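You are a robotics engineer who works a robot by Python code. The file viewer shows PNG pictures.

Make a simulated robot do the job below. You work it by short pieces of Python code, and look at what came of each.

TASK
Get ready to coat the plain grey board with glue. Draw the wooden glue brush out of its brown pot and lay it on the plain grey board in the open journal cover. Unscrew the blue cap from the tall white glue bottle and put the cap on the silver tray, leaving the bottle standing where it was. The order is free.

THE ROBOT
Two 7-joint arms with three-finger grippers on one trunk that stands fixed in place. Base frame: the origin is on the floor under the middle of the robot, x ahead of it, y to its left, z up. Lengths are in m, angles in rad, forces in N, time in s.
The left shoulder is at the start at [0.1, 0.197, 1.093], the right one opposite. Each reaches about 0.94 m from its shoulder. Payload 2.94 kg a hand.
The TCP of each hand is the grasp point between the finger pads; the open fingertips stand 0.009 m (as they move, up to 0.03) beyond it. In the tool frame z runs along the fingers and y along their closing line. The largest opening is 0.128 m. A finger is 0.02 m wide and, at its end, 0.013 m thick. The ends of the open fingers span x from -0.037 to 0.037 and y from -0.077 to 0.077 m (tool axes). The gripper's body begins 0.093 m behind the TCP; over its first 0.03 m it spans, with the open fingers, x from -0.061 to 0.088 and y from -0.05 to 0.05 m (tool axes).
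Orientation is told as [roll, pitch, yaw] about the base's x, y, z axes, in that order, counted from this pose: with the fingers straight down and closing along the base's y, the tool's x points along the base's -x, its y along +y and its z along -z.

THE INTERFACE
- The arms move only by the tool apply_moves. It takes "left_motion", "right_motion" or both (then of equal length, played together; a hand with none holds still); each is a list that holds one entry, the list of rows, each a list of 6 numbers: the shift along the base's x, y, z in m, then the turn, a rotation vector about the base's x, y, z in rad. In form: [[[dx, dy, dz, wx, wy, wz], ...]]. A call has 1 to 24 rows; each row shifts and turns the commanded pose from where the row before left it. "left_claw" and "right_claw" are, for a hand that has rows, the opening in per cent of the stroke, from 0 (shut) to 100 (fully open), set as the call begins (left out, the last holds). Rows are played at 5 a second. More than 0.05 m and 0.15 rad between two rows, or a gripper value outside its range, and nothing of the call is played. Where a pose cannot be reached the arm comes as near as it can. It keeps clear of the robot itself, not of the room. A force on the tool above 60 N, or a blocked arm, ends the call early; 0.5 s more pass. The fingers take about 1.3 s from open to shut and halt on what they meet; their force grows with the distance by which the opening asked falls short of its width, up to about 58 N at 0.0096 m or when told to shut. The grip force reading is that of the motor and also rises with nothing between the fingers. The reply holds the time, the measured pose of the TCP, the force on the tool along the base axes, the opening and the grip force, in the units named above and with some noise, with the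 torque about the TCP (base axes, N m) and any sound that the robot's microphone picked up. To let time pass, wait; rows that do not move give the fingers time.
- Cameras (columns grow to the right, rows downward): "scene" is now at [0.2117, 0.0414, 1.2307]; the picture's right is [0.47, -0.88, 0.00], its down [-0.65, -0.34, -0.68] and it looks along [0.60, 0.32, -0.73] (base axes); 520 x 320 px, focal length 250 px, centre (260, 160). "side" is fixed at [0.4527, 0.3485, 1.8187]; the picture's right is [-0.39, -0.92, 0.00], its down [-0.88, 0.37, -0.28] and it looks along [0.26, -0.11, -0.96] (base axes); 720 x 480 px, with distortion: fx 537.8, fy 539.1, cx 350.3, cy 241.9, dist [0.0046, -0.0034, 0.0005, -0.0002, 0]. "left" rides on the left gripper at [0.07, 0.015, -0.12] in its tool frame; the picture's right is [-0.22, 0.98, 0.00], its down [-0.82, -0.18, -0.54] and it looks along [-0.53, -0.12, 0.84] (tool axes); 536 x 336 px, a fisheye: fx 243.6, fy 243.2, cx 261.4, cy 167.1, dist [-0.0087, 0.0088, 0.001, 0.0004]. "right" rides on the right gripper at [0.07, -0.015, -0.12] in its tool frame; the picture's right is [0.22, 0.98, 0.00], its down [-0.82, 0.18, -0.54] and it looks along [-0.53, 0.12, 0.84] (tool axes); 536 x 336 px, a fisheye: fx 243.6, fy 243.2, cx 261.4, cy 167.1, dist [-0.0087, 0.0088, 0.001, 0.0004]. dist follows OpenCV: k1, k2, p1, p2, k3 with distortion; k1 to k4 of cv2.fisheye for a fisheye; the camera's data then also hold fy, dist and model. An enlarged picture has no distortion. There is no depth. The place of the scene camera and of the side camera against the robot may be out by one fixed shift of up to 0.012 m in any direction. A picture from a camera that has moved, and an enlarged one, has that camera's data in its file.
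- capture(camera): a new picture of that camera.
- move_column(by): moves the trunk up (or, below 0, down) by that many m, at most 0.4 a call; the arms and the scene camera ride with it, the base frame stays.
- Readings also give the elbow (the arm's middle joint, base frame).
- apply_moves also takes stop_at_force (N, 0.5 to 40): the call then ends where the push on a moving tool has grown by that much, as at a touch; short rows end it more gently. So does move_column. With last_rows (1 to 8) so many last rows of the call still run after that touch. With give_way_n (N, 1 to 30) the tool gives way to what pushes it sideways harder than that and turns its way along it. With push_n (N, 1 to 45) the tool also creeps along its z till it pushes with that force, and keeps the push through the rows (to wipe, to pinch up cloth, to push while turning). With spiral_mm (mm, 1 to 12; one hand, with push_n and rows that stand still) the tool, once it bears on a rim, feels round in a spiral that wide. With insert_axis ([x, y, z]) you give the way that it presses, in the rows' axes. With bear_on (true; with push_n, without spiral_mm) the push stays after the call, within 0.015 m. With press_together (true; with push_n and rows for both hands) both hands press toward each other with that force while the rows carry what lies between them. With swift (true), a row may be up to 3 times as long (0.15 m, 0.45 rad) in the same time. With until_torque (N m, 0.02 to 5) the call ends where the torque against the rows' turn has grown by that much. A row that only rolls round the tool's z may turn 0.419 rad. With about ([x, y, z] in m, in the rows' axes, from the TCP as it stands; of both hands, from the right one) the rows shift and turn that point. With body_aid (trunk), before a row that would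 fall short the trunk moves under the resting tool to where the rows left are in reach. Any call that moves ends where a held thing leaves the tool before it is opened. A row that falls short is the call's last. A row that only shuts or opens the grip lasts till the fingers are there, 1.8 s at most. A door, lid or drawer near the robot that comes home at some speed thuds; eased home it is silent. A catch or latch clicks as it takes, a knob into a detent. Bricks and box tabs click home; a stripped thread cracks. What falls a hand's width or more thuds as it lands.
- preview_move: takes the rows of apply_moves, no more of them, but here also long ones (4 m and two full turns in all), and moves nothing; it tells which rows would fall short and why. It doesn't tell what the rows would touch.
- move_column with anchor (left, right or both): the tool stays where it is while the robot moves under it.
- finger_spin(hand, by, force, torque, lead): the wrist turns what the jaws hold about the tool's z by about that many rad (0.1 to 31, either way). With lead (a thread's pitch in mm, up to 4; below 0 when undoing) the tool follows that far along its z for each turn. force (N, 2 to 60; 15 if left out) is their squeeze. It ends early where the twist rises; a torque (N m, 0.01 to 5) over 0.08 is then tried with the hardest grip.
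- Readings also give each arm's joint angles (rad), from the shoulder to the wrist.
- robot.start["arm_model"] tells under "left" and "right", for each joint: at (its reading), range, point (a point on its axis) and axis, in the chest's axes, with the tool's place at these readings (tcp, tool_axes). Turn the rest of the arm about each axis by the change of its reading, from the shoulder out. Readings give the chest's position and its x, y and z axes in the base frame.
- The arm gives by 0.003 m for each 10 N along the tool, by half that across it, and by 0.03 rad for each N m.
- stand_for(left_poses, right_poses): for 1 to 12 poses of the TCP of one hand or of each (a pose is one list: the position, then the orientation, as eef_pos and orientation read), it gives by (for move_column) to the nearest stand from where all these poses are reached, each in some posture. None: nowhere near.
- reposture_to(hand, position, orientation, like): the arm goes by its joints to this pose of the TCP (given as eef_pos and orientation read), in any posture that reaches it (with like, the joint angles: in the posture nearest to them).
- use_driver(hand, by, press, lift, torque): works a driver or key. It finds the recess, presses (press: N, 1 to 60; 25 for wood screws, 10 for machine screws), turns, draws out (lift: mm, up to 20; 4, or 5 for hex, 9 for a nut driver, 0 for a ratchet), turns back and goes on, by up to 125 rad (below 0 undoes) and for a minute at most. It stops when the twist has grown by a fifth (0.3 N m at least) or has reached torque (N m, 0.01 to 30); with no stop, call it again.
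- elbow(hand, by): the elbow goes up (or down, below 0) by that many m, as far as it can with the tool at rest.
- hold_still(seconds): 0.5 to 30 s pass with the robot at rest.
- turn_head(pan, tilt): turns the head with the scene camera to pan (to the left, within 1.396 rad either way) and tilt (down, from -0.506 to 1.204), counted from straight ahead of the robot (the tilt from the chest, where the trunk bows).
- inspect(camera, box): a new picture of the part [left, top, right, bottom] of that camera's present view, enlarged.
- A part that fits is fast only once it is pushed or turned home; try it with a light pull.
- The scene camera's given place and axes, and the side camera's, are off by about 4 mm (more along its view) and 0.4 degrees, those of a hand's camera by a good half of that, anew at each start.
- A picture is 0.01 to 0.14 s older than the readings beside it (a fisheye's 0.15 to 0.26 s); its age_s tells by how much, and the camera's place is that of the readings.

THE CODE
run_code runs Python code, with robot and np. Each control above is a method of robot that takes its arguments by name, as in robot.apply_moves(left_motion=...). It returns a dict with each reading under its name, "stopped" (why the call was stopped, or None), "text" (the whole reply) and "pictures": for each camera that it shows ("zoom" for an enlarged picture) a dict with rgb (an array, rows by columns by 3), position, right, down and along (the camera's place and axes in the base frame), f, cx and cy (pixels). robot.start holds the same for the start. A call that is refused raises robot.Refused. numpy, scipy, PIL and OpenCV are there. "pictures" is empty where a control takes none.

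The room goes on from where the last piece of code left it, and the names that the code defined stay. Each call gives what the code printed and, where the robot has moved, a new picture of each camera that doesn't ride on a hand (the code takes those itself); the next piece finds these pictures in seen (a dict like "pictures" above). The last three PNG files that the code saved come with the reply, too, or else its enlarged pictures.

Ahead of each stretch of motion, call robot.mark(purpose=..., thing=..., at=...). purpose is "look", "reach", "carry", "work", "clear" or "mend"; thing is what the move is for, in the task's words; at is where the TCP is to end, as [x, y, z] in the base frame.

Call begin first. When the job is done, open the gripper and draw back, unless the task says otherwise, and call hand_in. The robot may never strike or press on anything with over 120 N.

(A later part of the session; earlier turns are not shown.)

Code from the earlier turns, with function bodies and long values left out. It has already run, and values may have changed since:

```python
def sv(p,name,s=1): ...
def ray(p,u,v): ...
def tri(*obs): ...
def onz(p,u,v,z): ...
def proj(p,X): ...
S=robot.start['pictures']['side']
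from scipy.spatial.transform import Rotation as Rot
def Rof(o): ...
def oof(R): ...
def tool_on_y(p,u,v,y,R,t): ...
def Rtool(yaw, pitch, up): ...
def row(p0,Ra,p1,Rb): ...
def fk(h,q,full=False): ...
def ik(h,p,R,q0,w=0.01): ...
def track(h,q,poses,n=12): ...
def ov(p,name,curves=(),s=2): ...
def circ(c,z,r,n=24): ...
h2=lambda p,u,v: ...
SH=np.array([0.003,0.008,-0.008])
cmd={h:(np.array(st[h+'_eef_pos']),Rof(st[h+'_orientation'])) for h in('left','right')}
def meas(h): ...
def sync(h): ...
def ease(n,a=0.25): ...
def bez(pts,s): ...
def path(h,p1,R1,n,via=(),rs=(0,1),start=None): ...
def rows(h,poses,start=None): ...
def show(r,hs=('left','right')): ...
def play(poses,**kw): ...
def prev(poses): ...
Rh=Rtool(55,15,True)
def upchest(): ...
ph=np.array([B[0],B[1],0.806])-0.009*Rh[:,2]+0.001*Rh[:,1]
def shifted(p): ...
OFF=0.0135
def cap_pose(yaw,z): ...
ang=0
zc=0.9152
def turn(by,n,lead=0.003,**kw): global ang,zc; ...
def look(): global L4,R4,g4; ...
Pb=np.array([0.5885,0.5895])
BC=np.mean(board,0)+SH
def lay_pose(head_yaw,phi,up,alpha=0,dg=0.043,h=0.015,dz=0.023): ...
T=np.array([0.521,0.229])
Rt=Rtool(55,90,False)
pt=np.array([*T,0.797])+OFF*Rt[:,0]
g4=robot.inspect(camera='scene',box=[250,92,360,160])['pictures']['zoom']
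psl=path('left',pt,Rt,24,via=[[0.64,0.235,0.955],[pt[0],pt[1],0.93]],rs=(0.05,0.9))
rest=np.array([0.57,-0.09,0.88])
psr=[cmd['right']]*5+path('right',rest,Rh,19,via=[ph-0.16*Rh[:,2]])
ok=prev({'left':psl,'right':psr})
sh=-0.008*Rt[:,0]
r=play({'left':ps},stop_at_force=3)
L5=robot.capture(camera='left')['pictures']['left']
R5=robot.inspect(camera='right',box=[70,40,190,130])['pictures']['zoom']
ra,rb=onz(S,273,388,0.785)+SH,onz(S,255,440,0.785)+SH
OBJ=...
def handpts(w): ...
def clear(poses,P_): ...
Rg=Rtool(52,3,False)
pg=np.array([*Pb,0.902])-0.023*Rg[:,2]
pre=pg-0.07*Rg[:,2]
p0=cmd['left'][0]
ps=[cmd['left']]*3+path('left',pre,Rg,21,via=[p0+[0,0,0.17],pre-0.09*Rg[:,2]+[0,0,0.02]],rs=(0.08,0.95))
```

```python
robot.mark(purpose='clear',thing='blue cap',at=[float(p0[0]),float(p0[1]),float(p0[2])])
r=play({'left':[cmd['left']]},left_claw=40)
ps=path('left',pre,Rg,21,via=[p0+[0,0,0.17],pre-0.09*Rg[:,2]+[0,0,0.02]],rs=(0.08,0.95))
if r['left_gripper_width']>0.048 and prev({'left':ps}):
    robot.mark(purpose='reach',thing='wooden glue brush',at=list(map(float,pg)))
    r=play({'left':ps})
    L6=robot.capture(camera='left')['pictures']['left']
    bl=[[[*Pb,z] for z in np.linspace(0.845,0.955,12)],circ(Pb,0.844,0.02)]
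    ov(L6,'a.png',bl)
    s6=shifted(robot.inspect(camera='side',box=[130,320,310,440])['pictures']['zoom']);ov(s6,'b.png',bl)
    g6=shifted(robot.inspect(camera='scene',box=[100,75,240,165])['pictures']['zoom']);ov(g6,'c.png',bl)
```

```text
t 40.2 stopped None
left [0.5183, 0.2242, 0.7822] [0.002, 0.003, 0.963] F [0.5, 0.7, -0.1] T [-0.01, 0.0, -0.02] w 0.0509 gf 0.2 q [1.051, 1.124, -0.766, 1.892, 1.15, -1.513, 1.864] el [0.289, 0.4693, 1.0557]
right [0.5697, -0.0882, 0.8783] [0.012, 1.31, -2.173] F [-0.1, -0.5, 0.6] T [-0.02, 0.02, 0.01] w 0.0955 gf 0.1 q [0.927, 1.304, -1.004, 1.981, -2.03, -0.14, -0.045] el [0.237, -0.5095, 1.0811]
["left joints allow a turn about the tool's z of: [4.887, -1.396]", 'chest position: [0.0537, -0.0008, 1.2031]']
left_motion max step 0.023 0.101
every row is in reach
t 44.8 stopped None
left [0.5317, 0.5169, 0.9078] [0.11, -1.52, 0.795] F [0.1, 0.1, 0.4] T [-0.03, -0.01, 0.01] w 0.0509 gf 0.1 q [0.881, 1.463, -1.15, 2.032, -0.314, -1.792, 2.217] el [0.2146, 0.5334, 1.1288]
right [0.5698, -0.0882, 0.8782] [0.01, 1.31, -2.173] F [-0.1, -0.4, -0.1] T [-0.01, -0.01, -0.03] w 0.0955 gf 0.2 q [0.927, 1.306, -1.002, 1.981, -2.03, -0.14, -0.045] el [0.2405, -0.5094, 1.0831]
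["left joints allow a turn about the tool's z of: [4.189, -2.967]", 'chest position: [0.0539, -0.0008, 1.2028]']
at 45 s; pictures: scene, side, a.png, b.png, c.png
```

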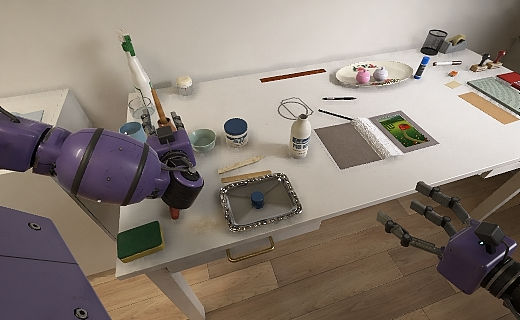

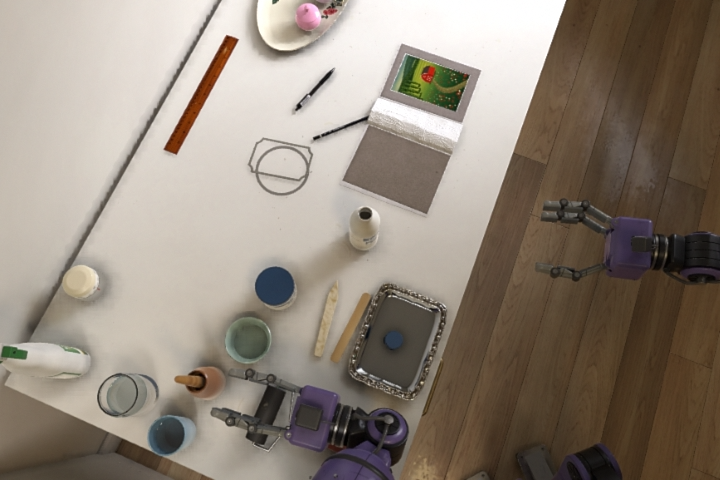

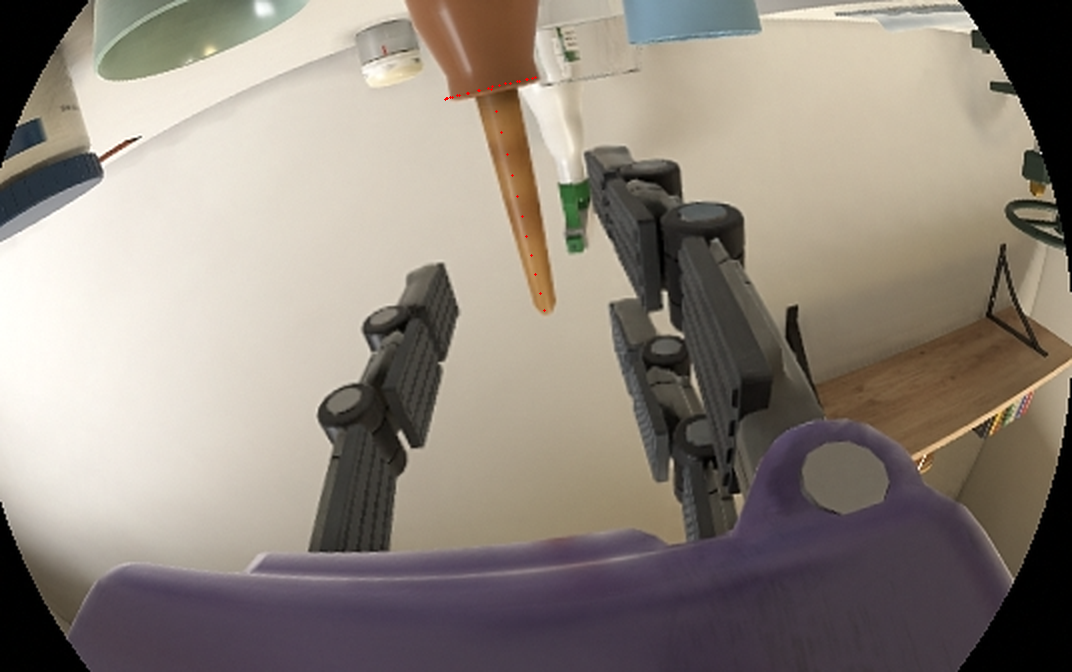

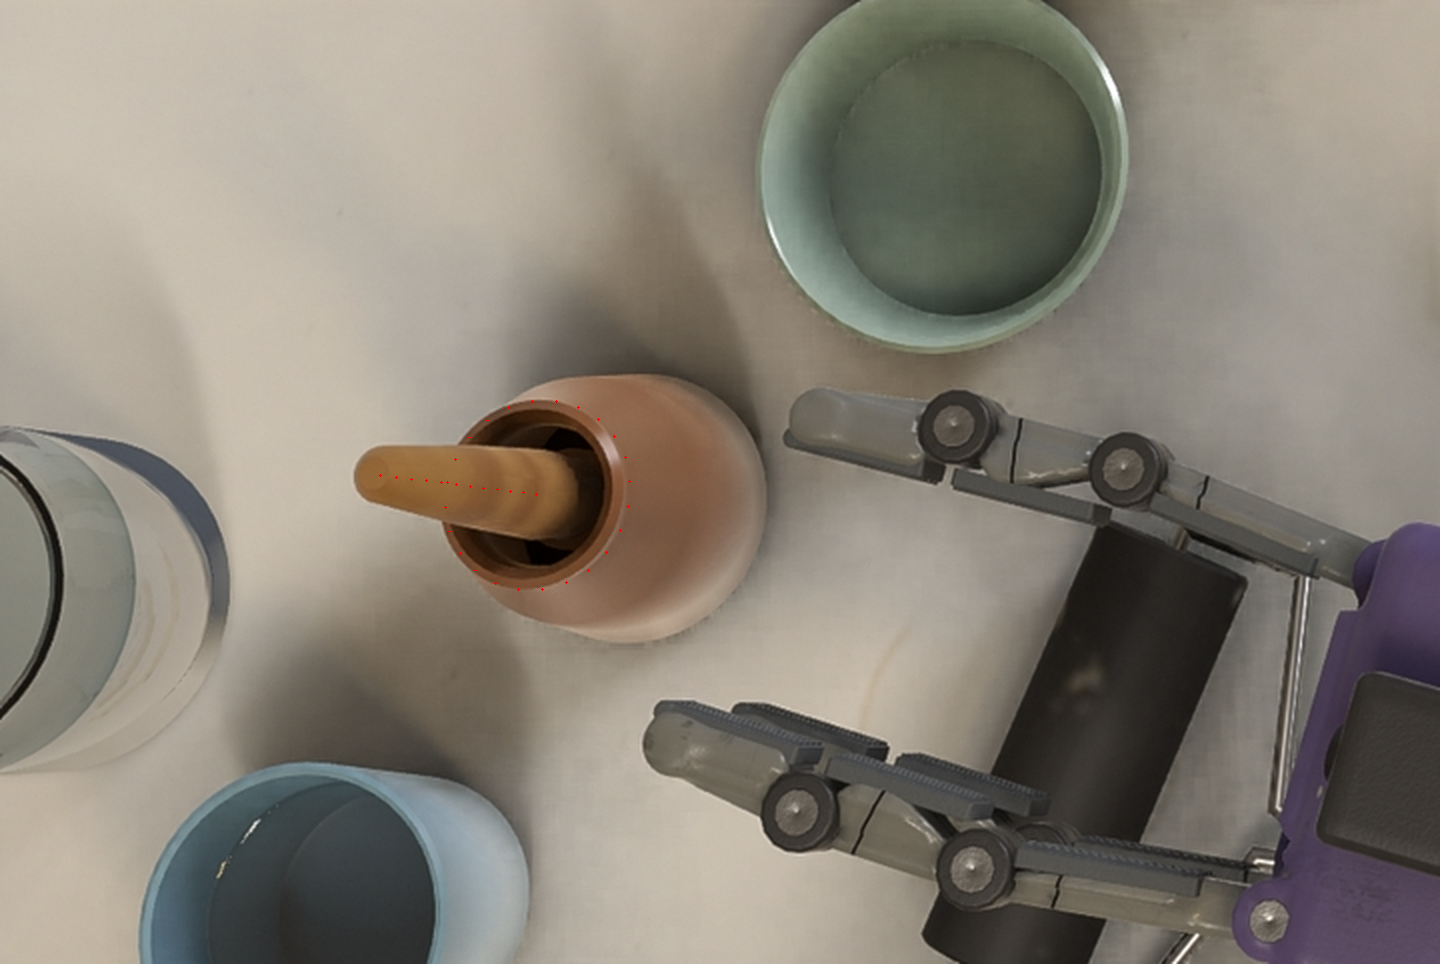

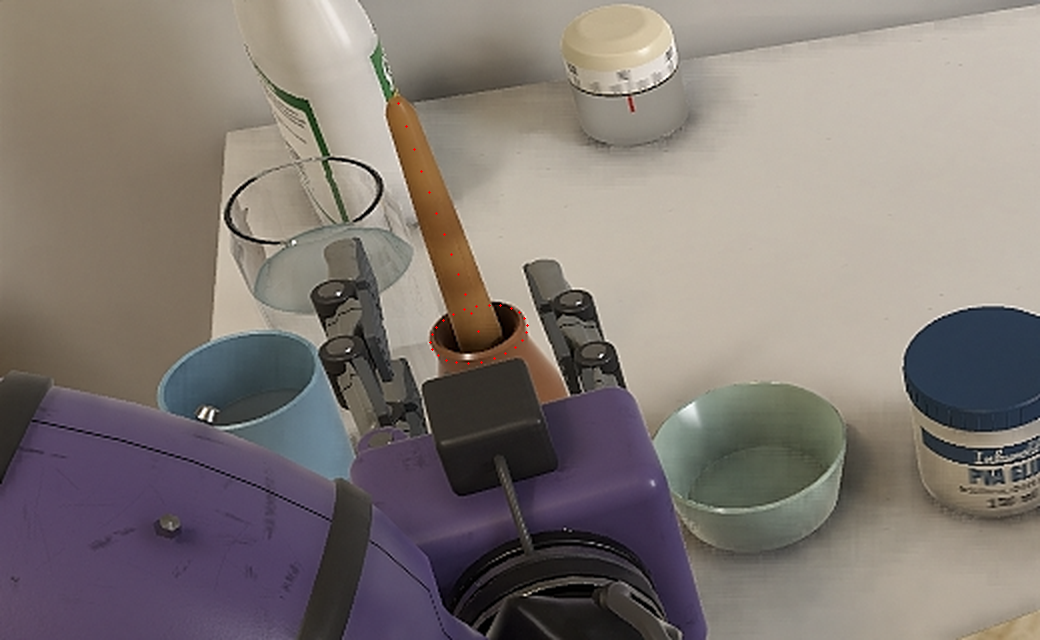

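```python
pl,Rl=meas('left')
for q in ([-0.01,-0.0255,0.0285],[0.01,-0.0255,0.0285],[-0.037,0.0255,0.0285],[-0.017,0.0255,0.0285],[0.017,0.0255,0.0285],[0.037,0.0255,0.0285]):
    print(q,((proj(s6,pl+Rl@q)+.5)*2-.5).round())
L7=robot.inspect(camera='left',box=[190,30,330,170])['pictures']['zoom'];ov(L7,'a.png',bl)
print('tip',tri(h2(L6,546,314),h2(s6,372,472),h2(g6,398,94)))
print('mouth',tri(h2(L6,493,89),h2(s6,533,494),h2(g6,479,330)))
print('brush at mouth',tri(h2(L6,496,92),h2(s6,535,493)))
print(cmd['left'][0],pl)
```

```text
[-0.01, -0.0255, 0.0285] [779. 441.]
[0.01, -0.0255, 0.0285] [805. 447.]
[-0.037, 0.0255, 0.0285] [655. 694.]
[-0.017, 0.0255, 0.0285] [685. 695.]
[0.017, 0.0255, 0.0285] [732. 697.]
[0.037, 0.0255, 0.0285] [759. 698.]
tip (array([0.5895, 0.5903, 0.9579]), [0.0007, 0.0003, 0.0009])
mouth (array([0.589 , 0.5904, 0.845 ]), [0.0006, 0.0002, 0.0006])
brush at mouth (array([0.588 , 0.5901, 0.8464]), [0.001, 0.001])
[0.53132195 0.51631543 0.90686724] [0.5317 0.5169 0.9078]
at 45 s; pictures: a.png
```

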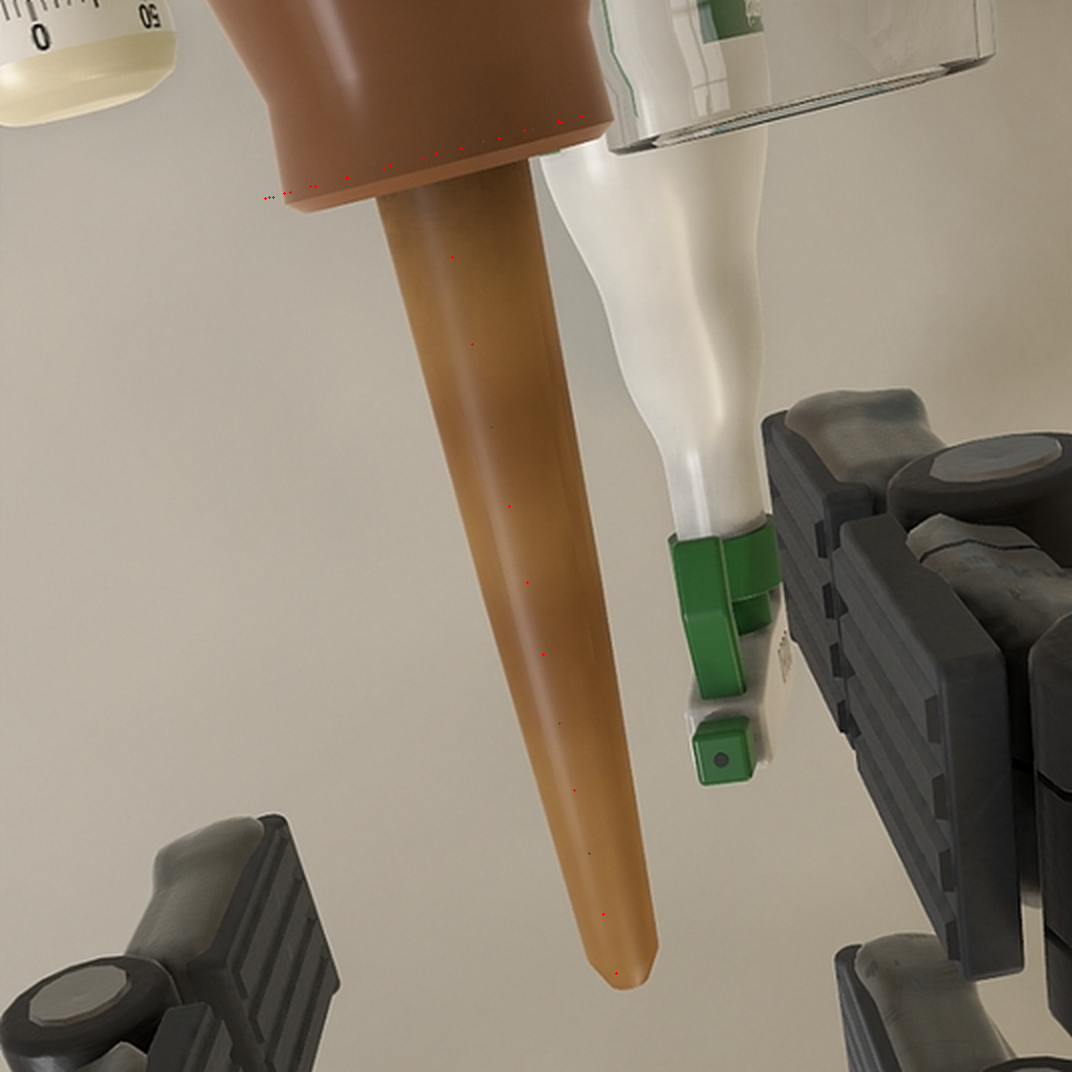

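```python
Pb=np.array([0.5887,0.5902])
Rg=Rtool(52,1.5,False)@Rot.from_rotvec([0,0,np.radians(1.8)]).as_matrix()
pg=np.array([*Pb,0.902])-0.0235*Rg[:,2]-np.array([0.0003,0.0004,0])
ps=path('left',pg,Rg,9)
clear(ps,handpts(0.051))
if prev({'left':ps}):
    robot.mark(purpose='reach',thing='wooden glue brush',at=list(map(float,pg)))
    r=play({'left':ps})
    L6=robot.capture(camera='left')['pictures']['left'];sv(L6,'a.png',2)
    pl,Rl=meas('left');print(pg,pl,(Rl.T@(np.array([*Pb,0.902])-pl)).round(4))
    s6=shifted(robot.inspect(camera='side',box=[145,342,265,422])['pictures']['zoom']);ov(s6,'b.png',[[pl+Rl@[x,0,0.0235] for x in (-0.055,-0.037,-0.01,0.01,0.037,0.057)]])
```

```text
{'bowl': (0.074, 8), 'pot': (0.023, 8), 'cup': (0.036, 8), 'glass': (0.078, 8), 'roller0': (0.018, 8), 'roller1': (0.018, 8), 'roller2': (0.018, 8), 'roller3': (0.019, 8)}
left_motion max step 0.009 0.006
every row is in reach
t 47.0 stopped None
left [0.5745, 0.5706, 0.9007] [0.993, -1.53, -0.086] F [-0.3, 0.5, -0.5] T [-0.02, 0.0, -0.02] w 0.0509 gf 0.0 q [0.92, 1.457, -1.155, 1.817, -0.307, -1.611, 2.224] el [0.2222, 0.5299, 1.1272]
right [0.5698, -0.0882, 0.8783] [0.012, 1.31, -2.173] F [0.1, 0.5, 0.0] T [0.05, 0.0, -0.01] w 0.0955 gf 0.0 q [0.927, 1.306, -1.002, 1.981, -2.03, -0.14, -0.045] el [0.2405, -0.5114, 1.0842]
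["left joints allow a turn about the tool's z of: [4.363, -4.887]", 'chest position: [0.0538, -0.0008, 1.2029]']
[0.57393691 0.57128809 0.90261516] [0.5745 0.5706 0.9007] [-0.0018  0.0009  0.0242]
at 47 s; pictures: scene, side, a.png, b.png
```

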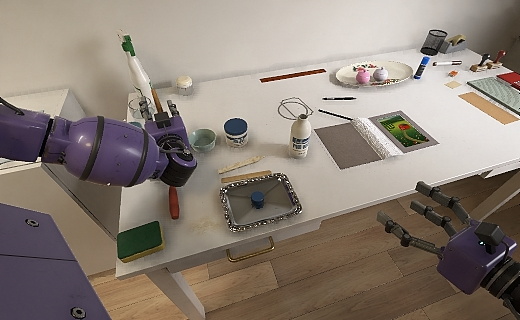

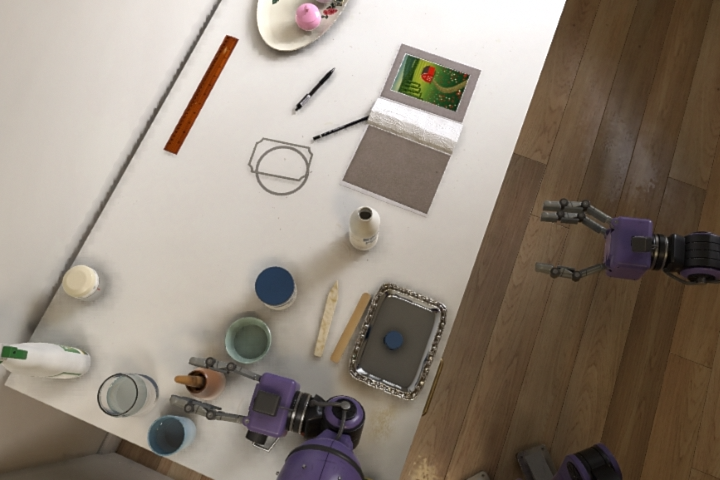

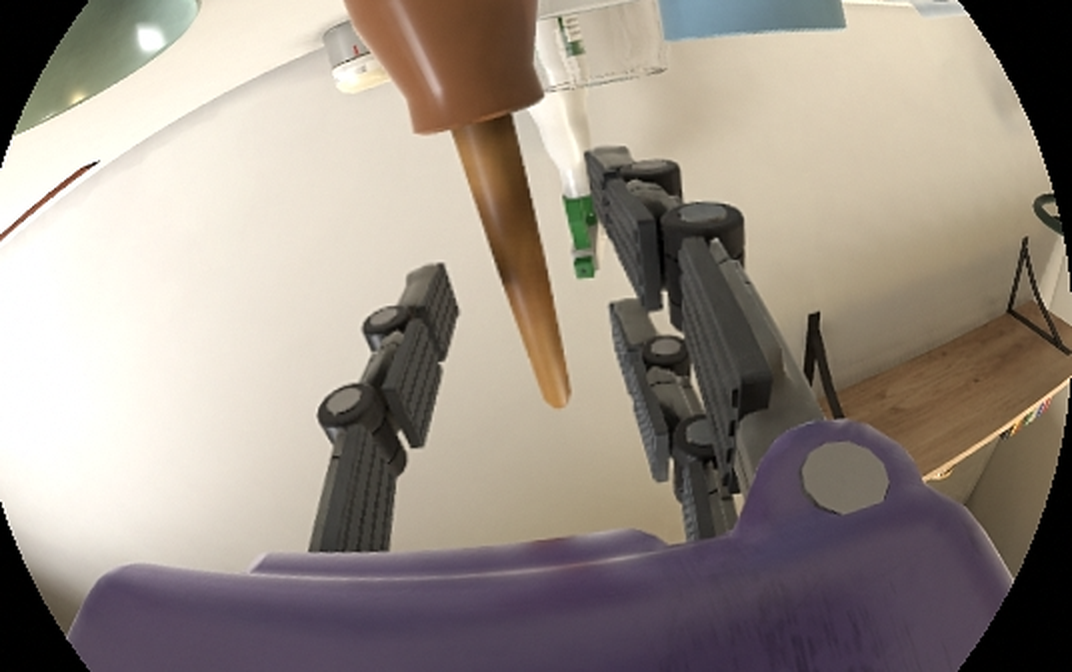

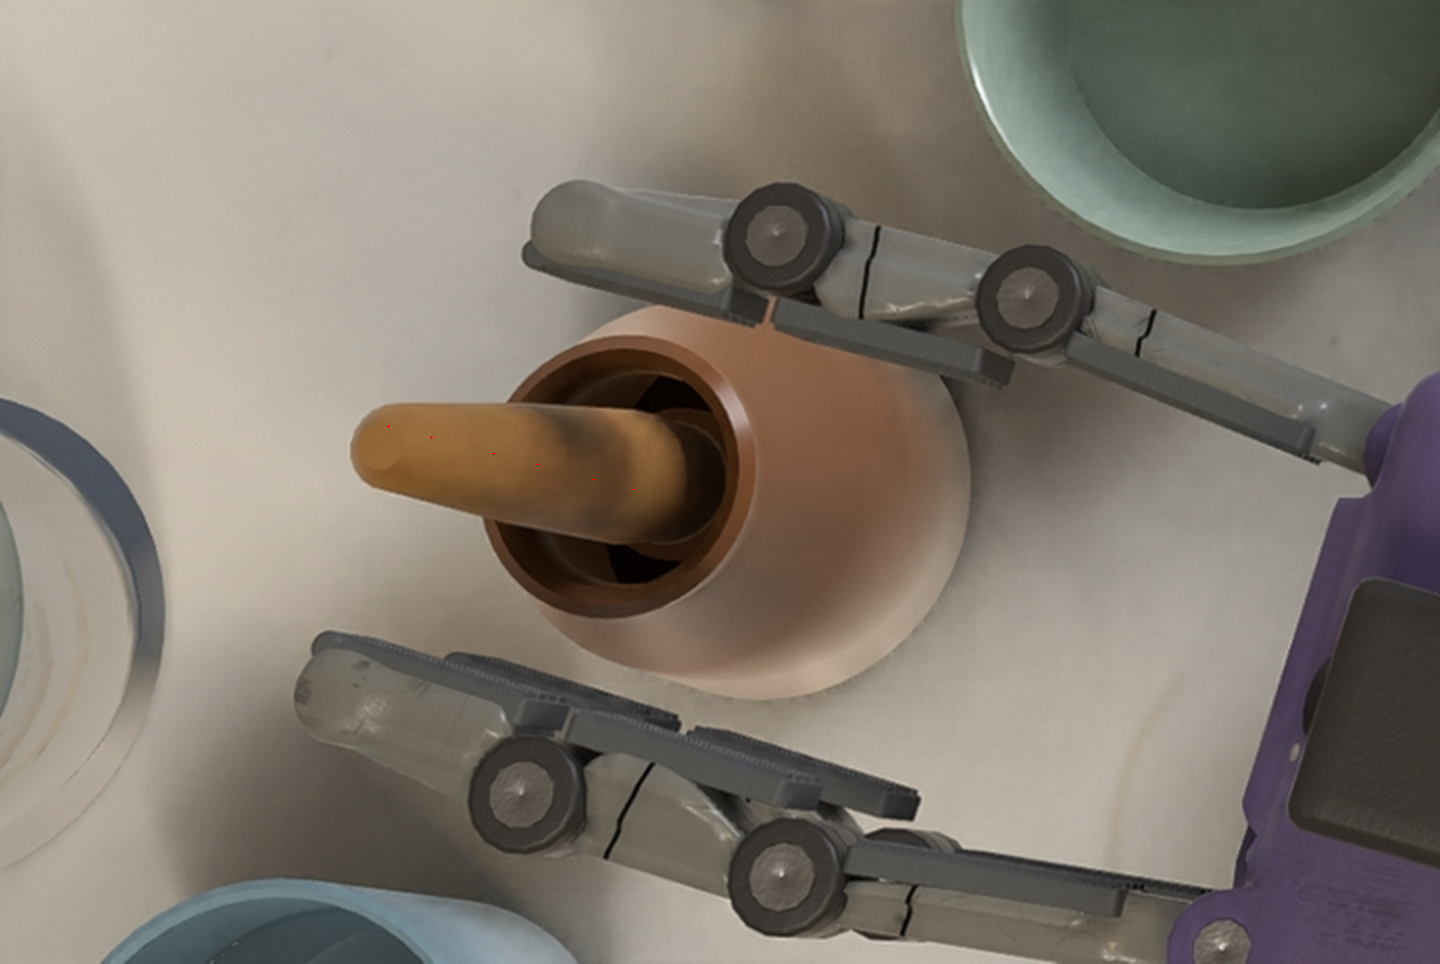

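```python
robot.mark(purpose='reach',thing='wooden glue brush',at=list(map(float,pg)))
r=play({'left':[cmd['left']]*2},left_claw=8)
L6=robot.capture(camera='left')['pictures']['left'];sv(L6,'a.png',2)
pl,Rl=meas('left')
s6=shifted(robot.inspect(camera='side',box=[145,342,265,422])['pictures']['zoom']);ov(s6,'b.png',[[pl+Rl@[x,0,0.0235] for x in (-0.055,-0.037,-0.01,0.01,0.037,0.057)]])
```

```text
t 48.5 stopped None
left [0.5745, 0.5706, 0.9008] [0.995, -1.529, -0.089] F [0.7, -0.4, 0.5] T [0.01, 0.03, 0.0] w 0.0151 gf 21.9 q [0.92, 1.457, -1.155, 1.817, -0.307, -1.613, 2.224] el [0.2222, 0.5299, 1.1272]
right [0.5697, -0.0882, 0.8783] [0.012, 1.31, -2.173] F [-0.5, 0.3, 0.0] T [0.02, -0.02, 0.0] w 0.0955 gf 0.1 q [0.927, 1.306, -1.002, 1.981, -2.03, -0.14, -0.045] el [0.2405, -0.5114, 1.0842]
["left joints allow a turn about the tool's z of: [4.363, -4.887]", 'chest position: [0.0537, -0.0008, 1.2029]']
at 49 s; pictures: scene, side, a.png, b.png
```

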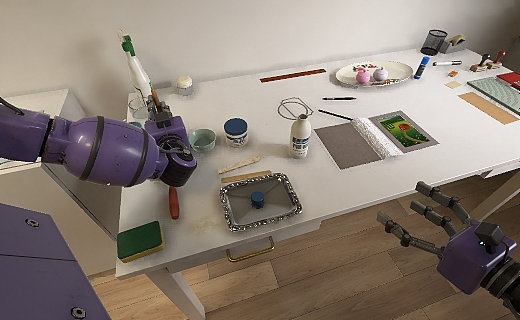

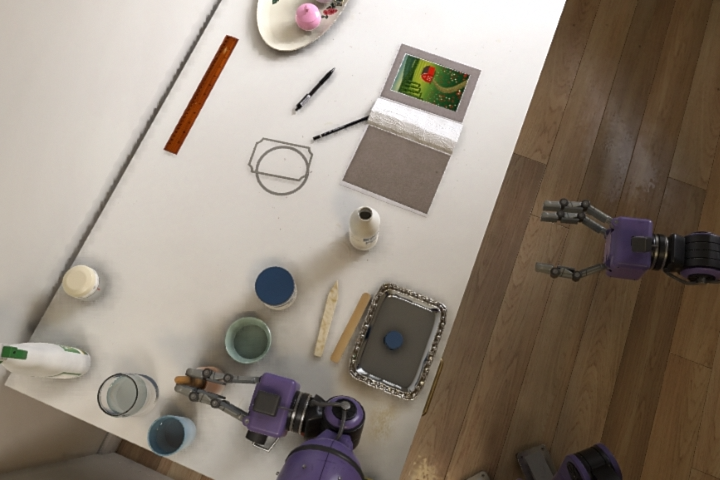

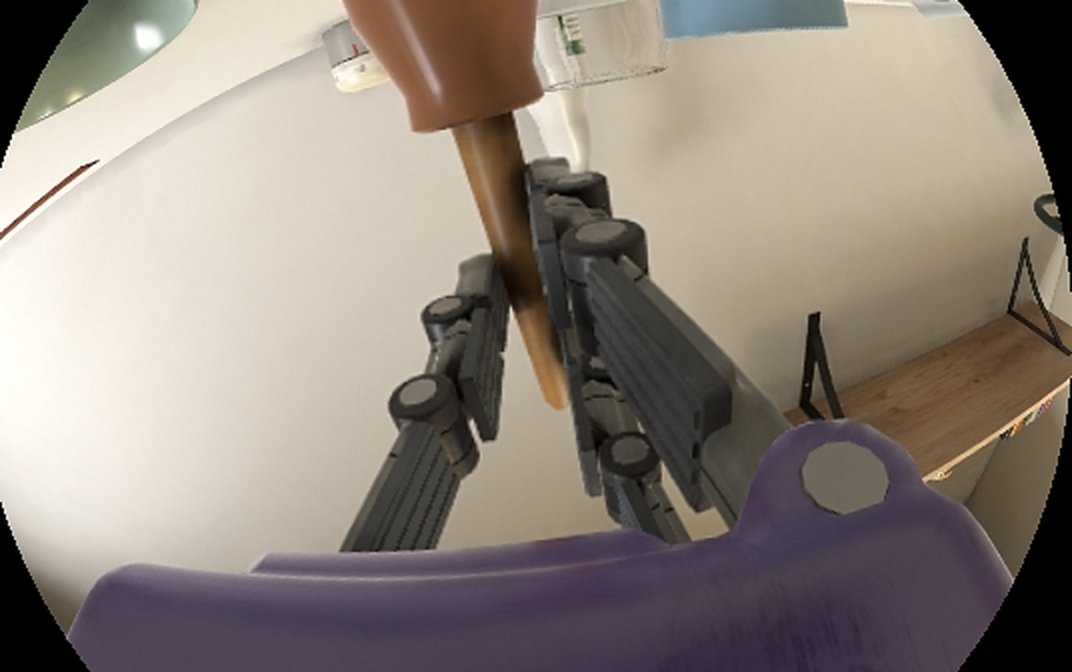

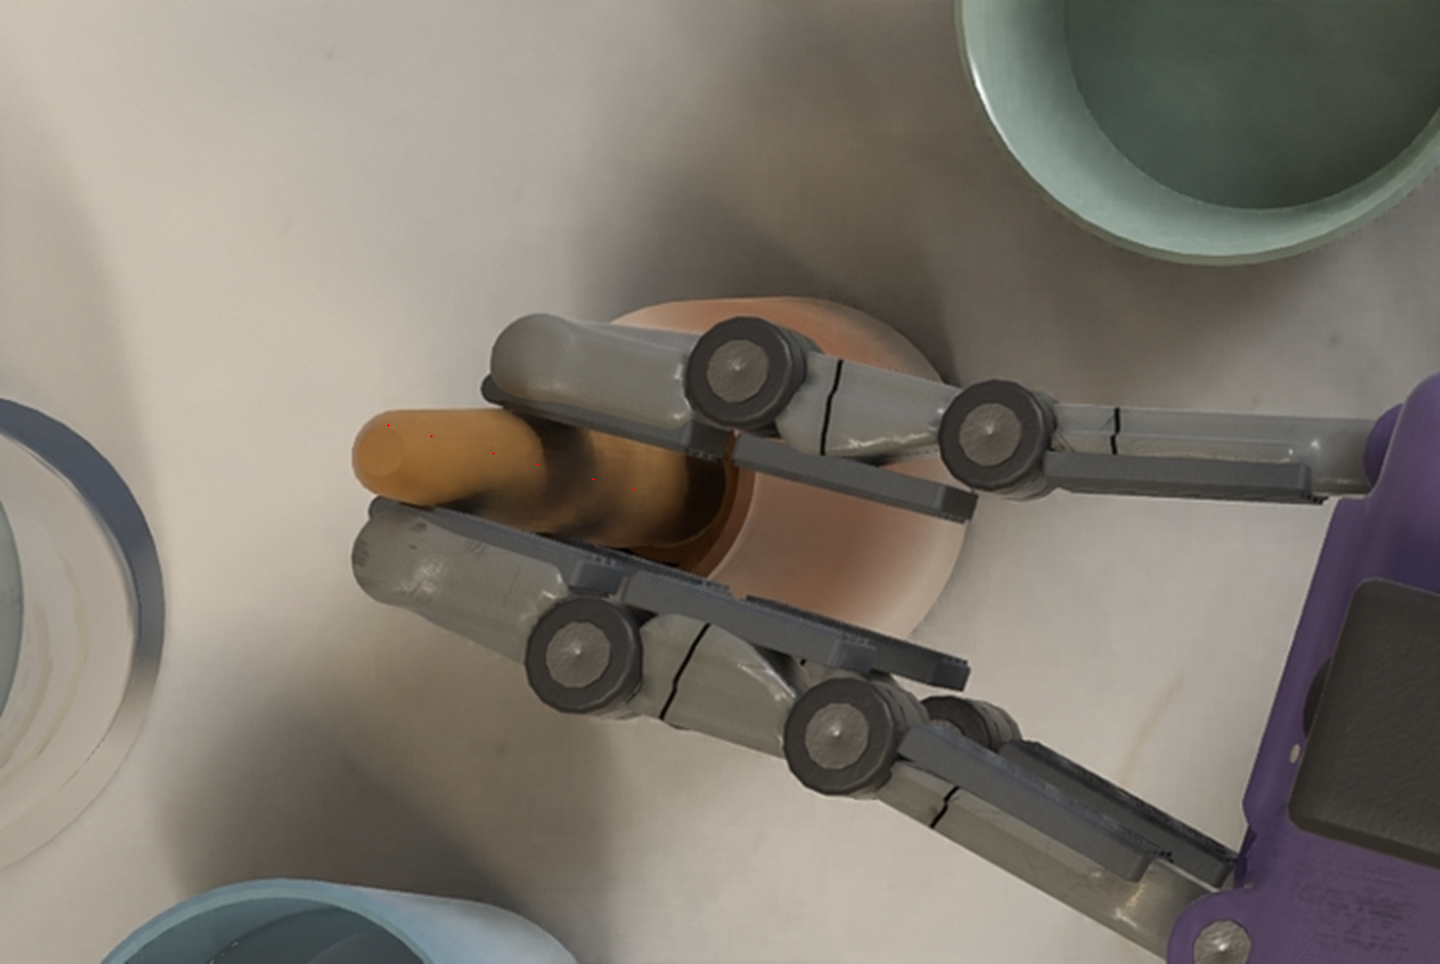

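```python
Rgrasp=Rl.copy();pgrasp=pl.copy()
ps=path('left',pg+[0.0005,0,0.055],Rg,9)
robot.mark(purpose='work',thing='wooden glue brush',at=list(map(float,pg+[0,0,0.12])))
if prev({'left':ps}): r=play({'left':ps})
L6=robot.capture(camera='left')['pictures']['left'];ov(L6,'a.png',[circ(Pb,0.845,0.02),circ(Pb,0.751,0.031)])
g6=shifted(robot.inspect(camera='scene',box=[100,75,240,165])['pictures']['zoom']);ov(g6,'c.png',[circ(Pb,0.845,0.02),circ(Pb,0.751,0.031)])
R6=robot.inspect(camera='right',box=[105,0,175,60])['pictures']['zoom'];ov(R6,'b.png',[circ(Pb,0.845,0.02),circ(Pb,0.751,0.031)])
```

```text
left_motion max step 0.007 0.0
every row is in reach
t 50.7 stopped None
left [0.5759, 0.5715, 0.9571] [0.977, -1.53, -0.068] F [-0.1, -0.3, -0.3] T [-0.03, 0.0, -0.02] w 0.0151 gf 22.8 q [0.962, 1.569, -1.129, 1.932, -0.232, -1.618, 2.176] el [0.2121, 0.5381, 1.1729]
right [0.5698, -0.0882, 0.8783] [0.01, 1.31, -2.173] F [0.3, 0.3, -0.1] T [0.0, 0.0, -0.05] w 0.0955 gf 0.0 q [0.929, 1.304, -1.007, 1.977, -2.032, -0.143, -0.044] el [0.2423, -0.5088, 1.0847]
["left joints allow a turn about the tool's z of: [4.712, -0.873]", 'chest position: [0.0543, 0.0004, 1.2043]']
at 51 s; pictures: scene, side, a.png, c.png, b.png
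```

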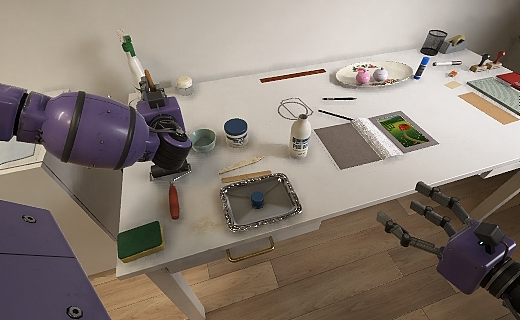

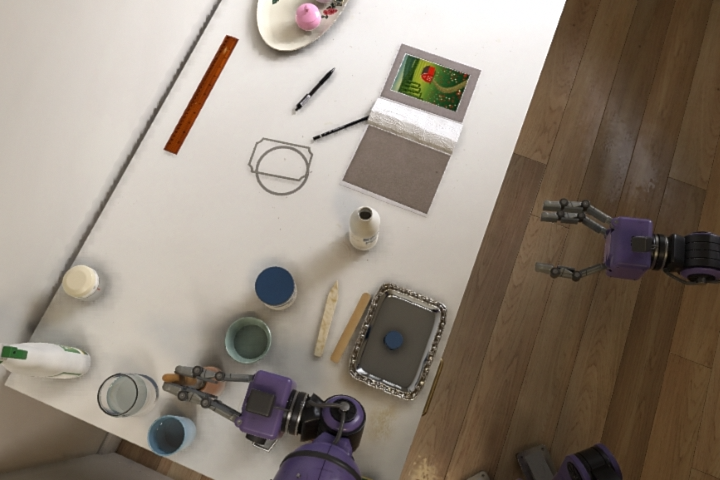

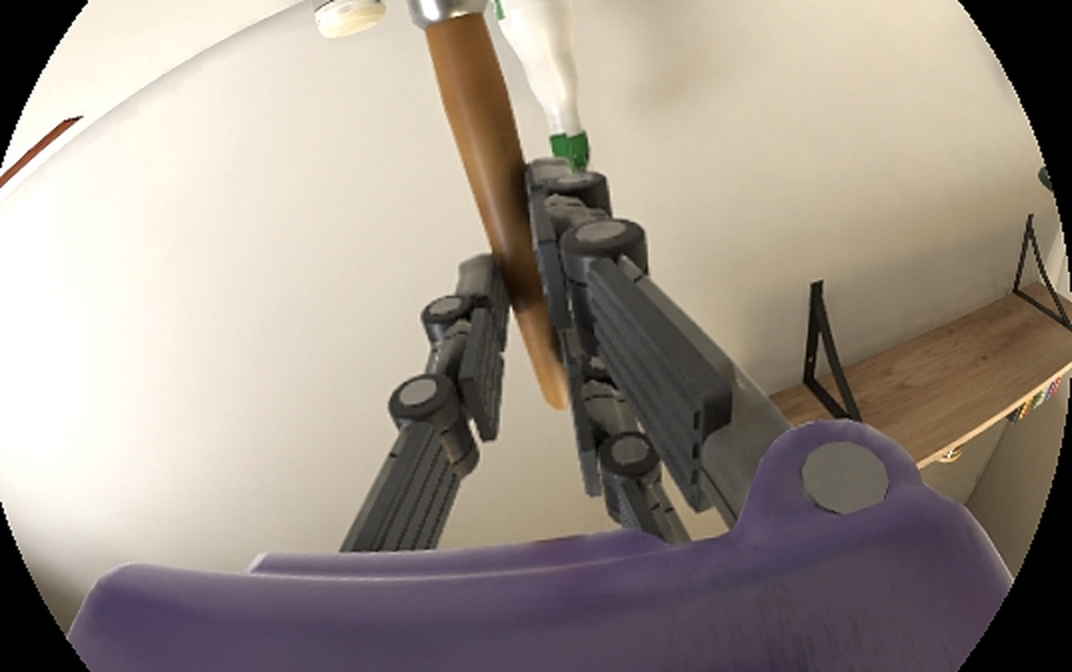

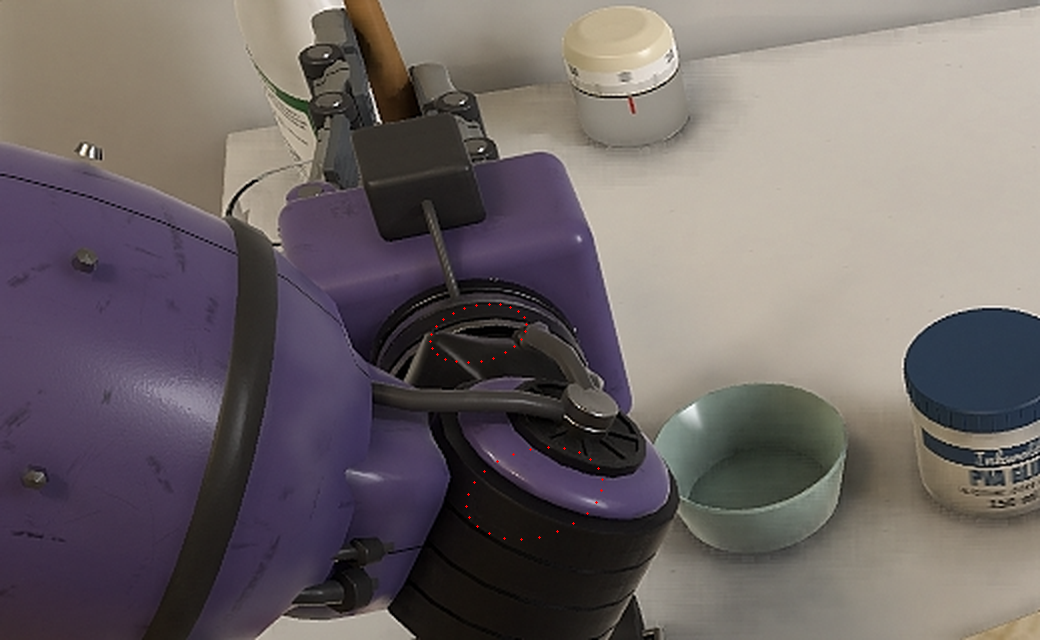

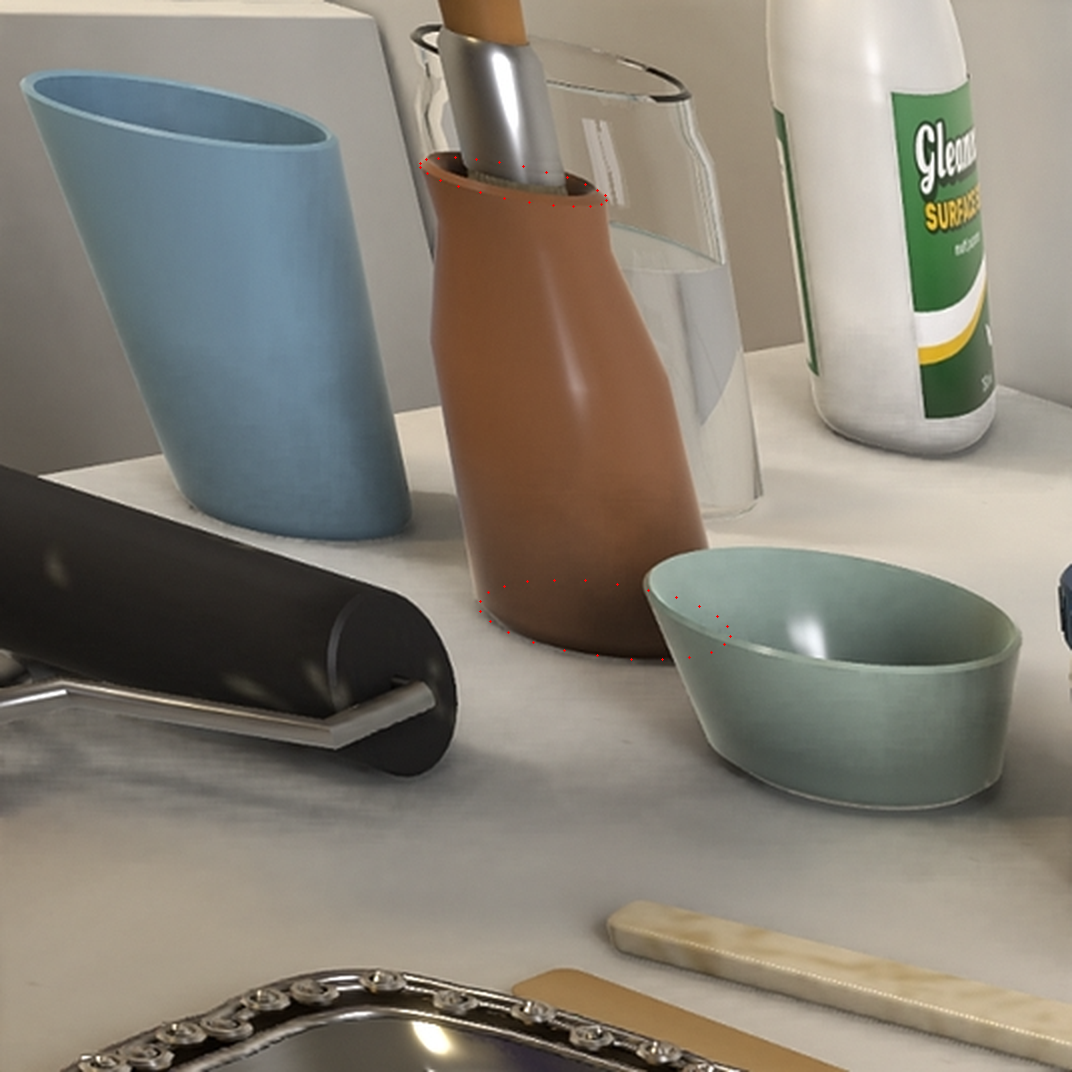

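```python
ps=path('left',pg+[0,0,0.115],Rg,8)
if prev({'left':ps}): r=play({'left':ps})
pl,Rl=meas('left')
ax_t=Rgrasp.T@np.array([0,0,-1.]);g_t=Rgrasp.T@(np.array([*Pb,0.9008])-pgrasp);print(ax_t,g_t)
R6=robot.inspect(camera='right',box=[105,0,175,45])['pictures']['zoom'];ov(R6,'b.png',[circ(Pb,0.845,0.02),circ(Pb,0.751,0.031),[pl+Rl@(g_t+ax_t*s) for s in (0.12,0.13,0.14,0.15)]])
s6=shifted(robot.inspect(camera='side',box=[120,330,270,430])['pictures']['zoom']);sv(s6,'a.png',1.5)
```

```text
left_motion max step 0.009 0.0
every row is in reach
t 52.5 stopped None
left [0.576, 0.5715, 1.0159] [0.965, -1.53, -0.058] F [-0.1, -0.7, -0.1] T [-0.01, 0.02, -0.03] w 0.0151 gf 22.9 q [0.984, 1.682, -1.061, 2.032, -0.147, -1.607, 2.117] el [0.2005, 0.5474, 1.2091]
right [0.5698, -0.0882, 0.8783] [0.012, 1.31, -2.173] F [-0.3, 0.4, -0.5] T [0.0, 0.0, 0.01] w 0.0955 gf 0.1 q [0.929, 1.304, -1.007, 1.979, -2.032, -0.143, -0.044] el [0.2423, -0.5088, 1.0847]
["left joints allow a turn about the tool's z of: [5.236, -0.873]", 'chest position: [0.0543, 0.0004, 1.2043]']
[ 0.99912666 -0.03504684  0.0227516 ] [-0.00051819  0.0009243   0.0241801 ]
at 53 s; pictures: scene, side, b.png, a.png
```

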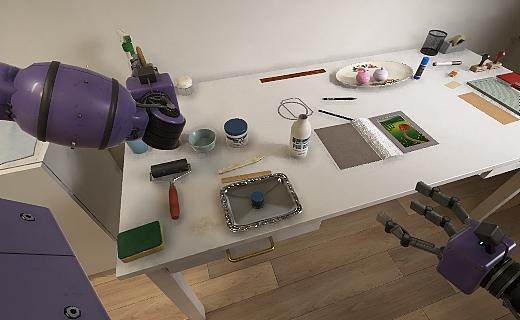

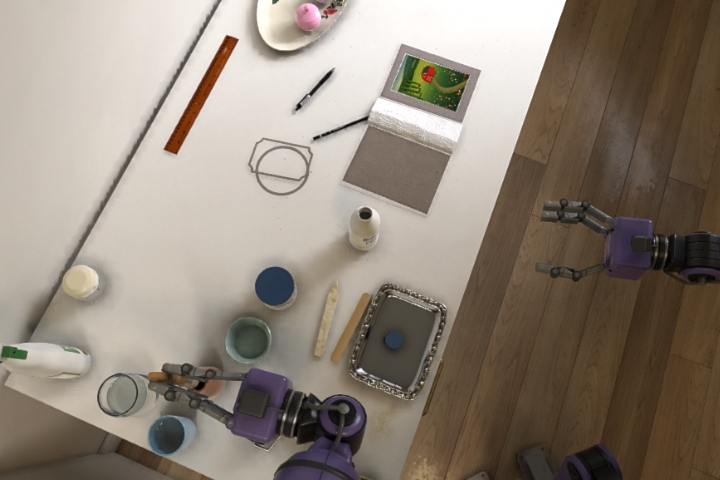

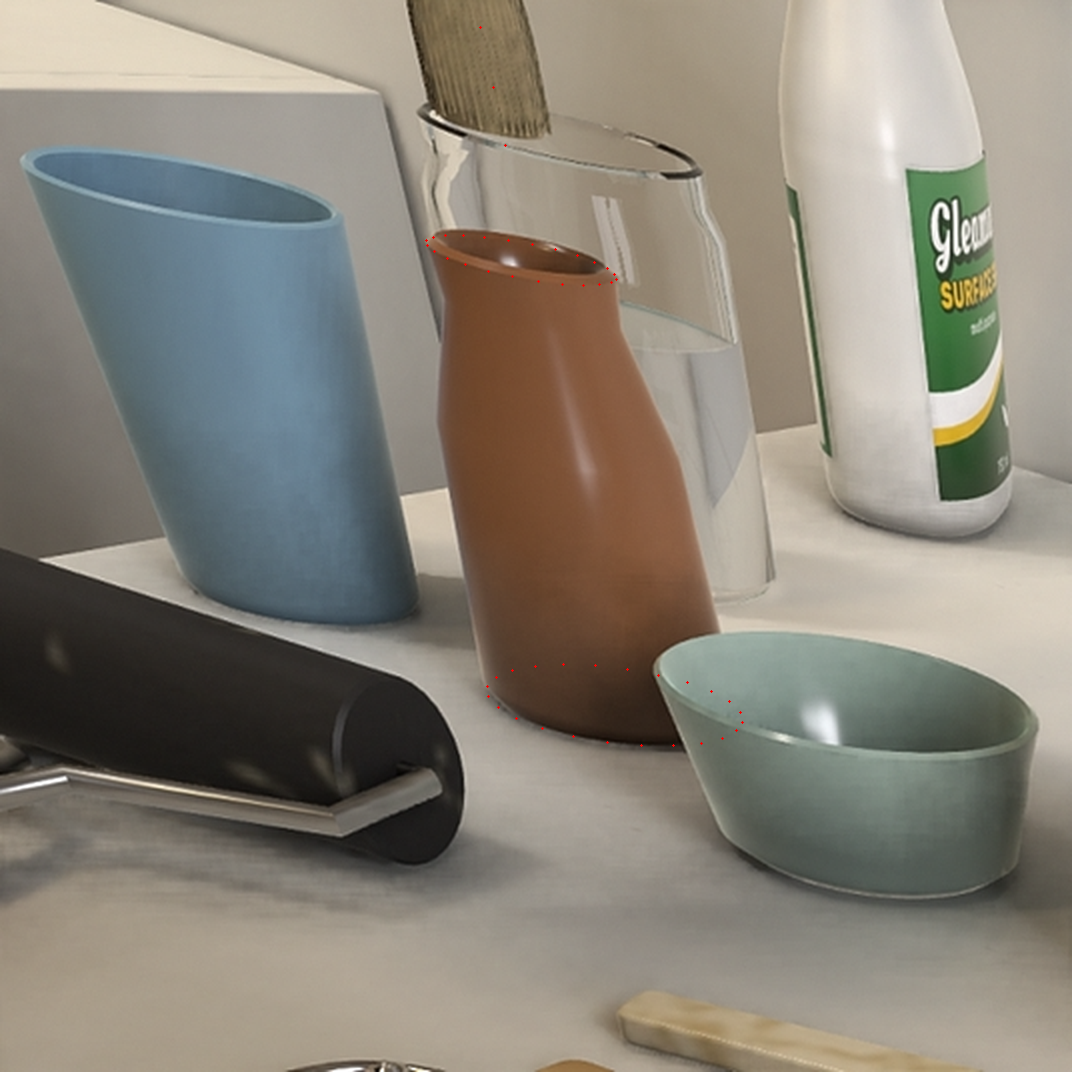

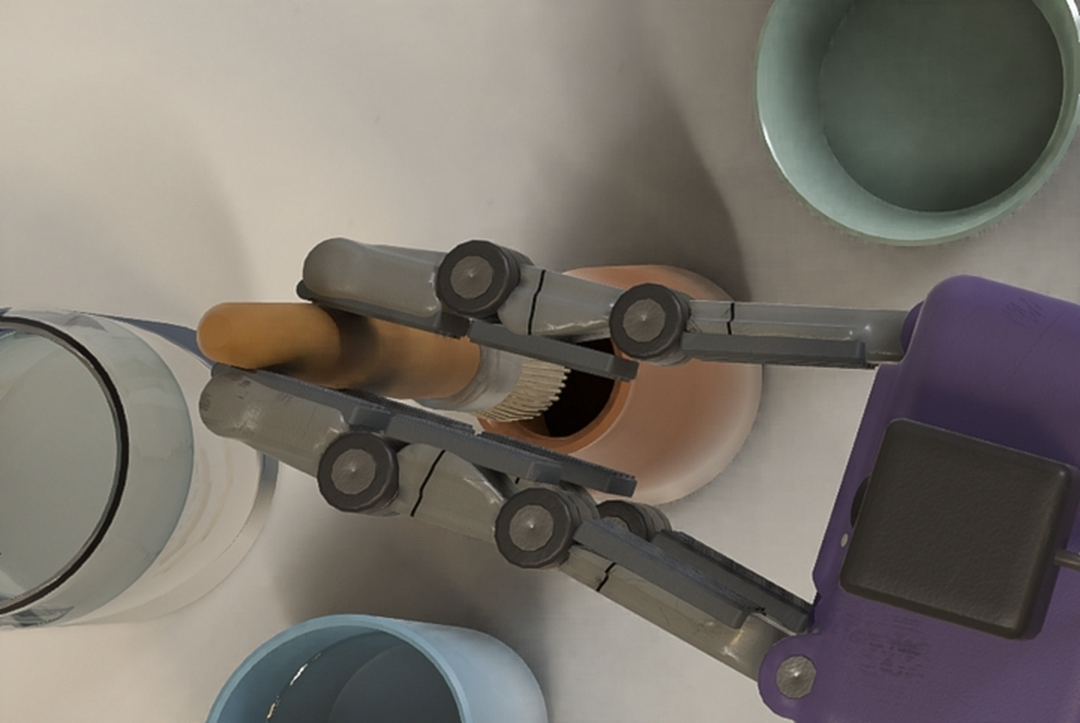

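```python
def lay(head_yaw,phi,h,dg=0.047,tilt=0,c=BC):
    a=np.array([np.cos(np.radians(head_yaw)),np.sin(np.radians(head_yaw)),0]);n=np.array([a[1],-a[0],0])
    a2=a*np.cos(np.radians(tilt))+np.array([0,0,np.sin(np.radians(tilt))]);dn=np.cross(a2,n)
    z=np.sin(np.radians(phi))*n+np.cos(np.radians(phi))*dn
    Wb=np.column_stack([a2,np.cross(z,a2),z])
    zt_=np.array([0,0,1.])-ax_t*ax_t[2];zt_/=np.linalg.norm(zt_)
    Tb=np.column_stack([ax_t,np.cross(zt_,ax_t),zt_])
    R=Wb@Tb.T;return c-dg*a+[0,0,h]-R@g_t,R
def slerp(Ra,Rb,s): return Rot.from_rotvec(Rot.from_matrix(Rb@Ra.T).as_rotvec()*s).as_matrix()@Ra
BP=np.array([g_t+ax_t*s+0.014*np.array([0,np.cos(a),np.sin(a)]) for s in np.linspace(-0.057,0.148,12) for a in np.linspace(0,6.28,7)])
HP=np.vstack([handpts(0.02),BP])
p0,Ra=cmd['left']
cands={}
for phi in (22,25):
  pH,RH=lay(76,phi,0.05);pL,RL=lay(76,phi,0.012)
  for name,via,Rm in [('a',[[0.72,0.42,1.03],[0.82,0.05,1.05]],Rtool(5,25,False)@Rot.from_rotvec([0,0,np.radians(70)]).as_matrix()),
                      ('b',[[0.70,0.35,1.03],[0.80,0.0,1.02]],Rtool(5,30,False)@Rot.from_rotvec([0,0,np.radians(70)]).as_matrix())]:
    ps=[(bez([p0,*via,pH],s),slerp(slerp(Ra,Rm,s),slerp(Rm,RH,s),s)) for s in ease(24,0.2)]
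    print(phi,name,pH.round(3));prev({'left':ps});clear(ps,HP);prev({'left':ps[1:]+[(pL,RL)]});cands[phi,name]=ps
```

```text
22 a [0.834 0.037 0.826]
left_motion max step 0.038 0.149
left hand would fall short: row 24 (row 24: the arm would meet the robot's body; short by 0.008 m and 0.017 rad; another posture of the arm reaches the last pose; with body_aid the robot looks for a place from which the rows are in reach)
{'bottle': (0.038, 15), 'pot': (0.024, 0), 'cup': (0.065, 0)}
left_motion max step 0.038 0.149
left hand would fall short: row 22 (row 22: the arm would meet the robot's body; short by 0.008 m and 0.017 rad; another posture of the arm reaches the last pose; with body_aid the robot looks for a place from which the rows are in reach)
22 b [0.834 0.037 0.826]
left_motion max step 0.04 0.152
every row is in reach
{'bottle': (0.009, 15), 'jar': (0.072, 7), 'pot': (0.024, 0), 'cup': (0.066, 0)}
left_motion max step 0.04 0.152
every row is in reach
25 a [0.833 0.037 0.825]
left_motion max step 0.038 0.148
every row is in reach
{'bottle': (0.038, 15), 'pot': (0.024, 0), 'cup': (0.065, 0)}
left_motion max step 0.038 0.148
every row is in reach
25 b [0.833 0.037 0.825]
left_motion max step 0.04 0.151
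every row is in reach
{'bottle': (0.01, 15), 'jar': (0.072, 7), 'pot': (0.024, 0), 'cup': (0.066, 0)}
left_motion max step 0.04 0.151
every row is in reach
at 53 s; pictures: scene, side
```

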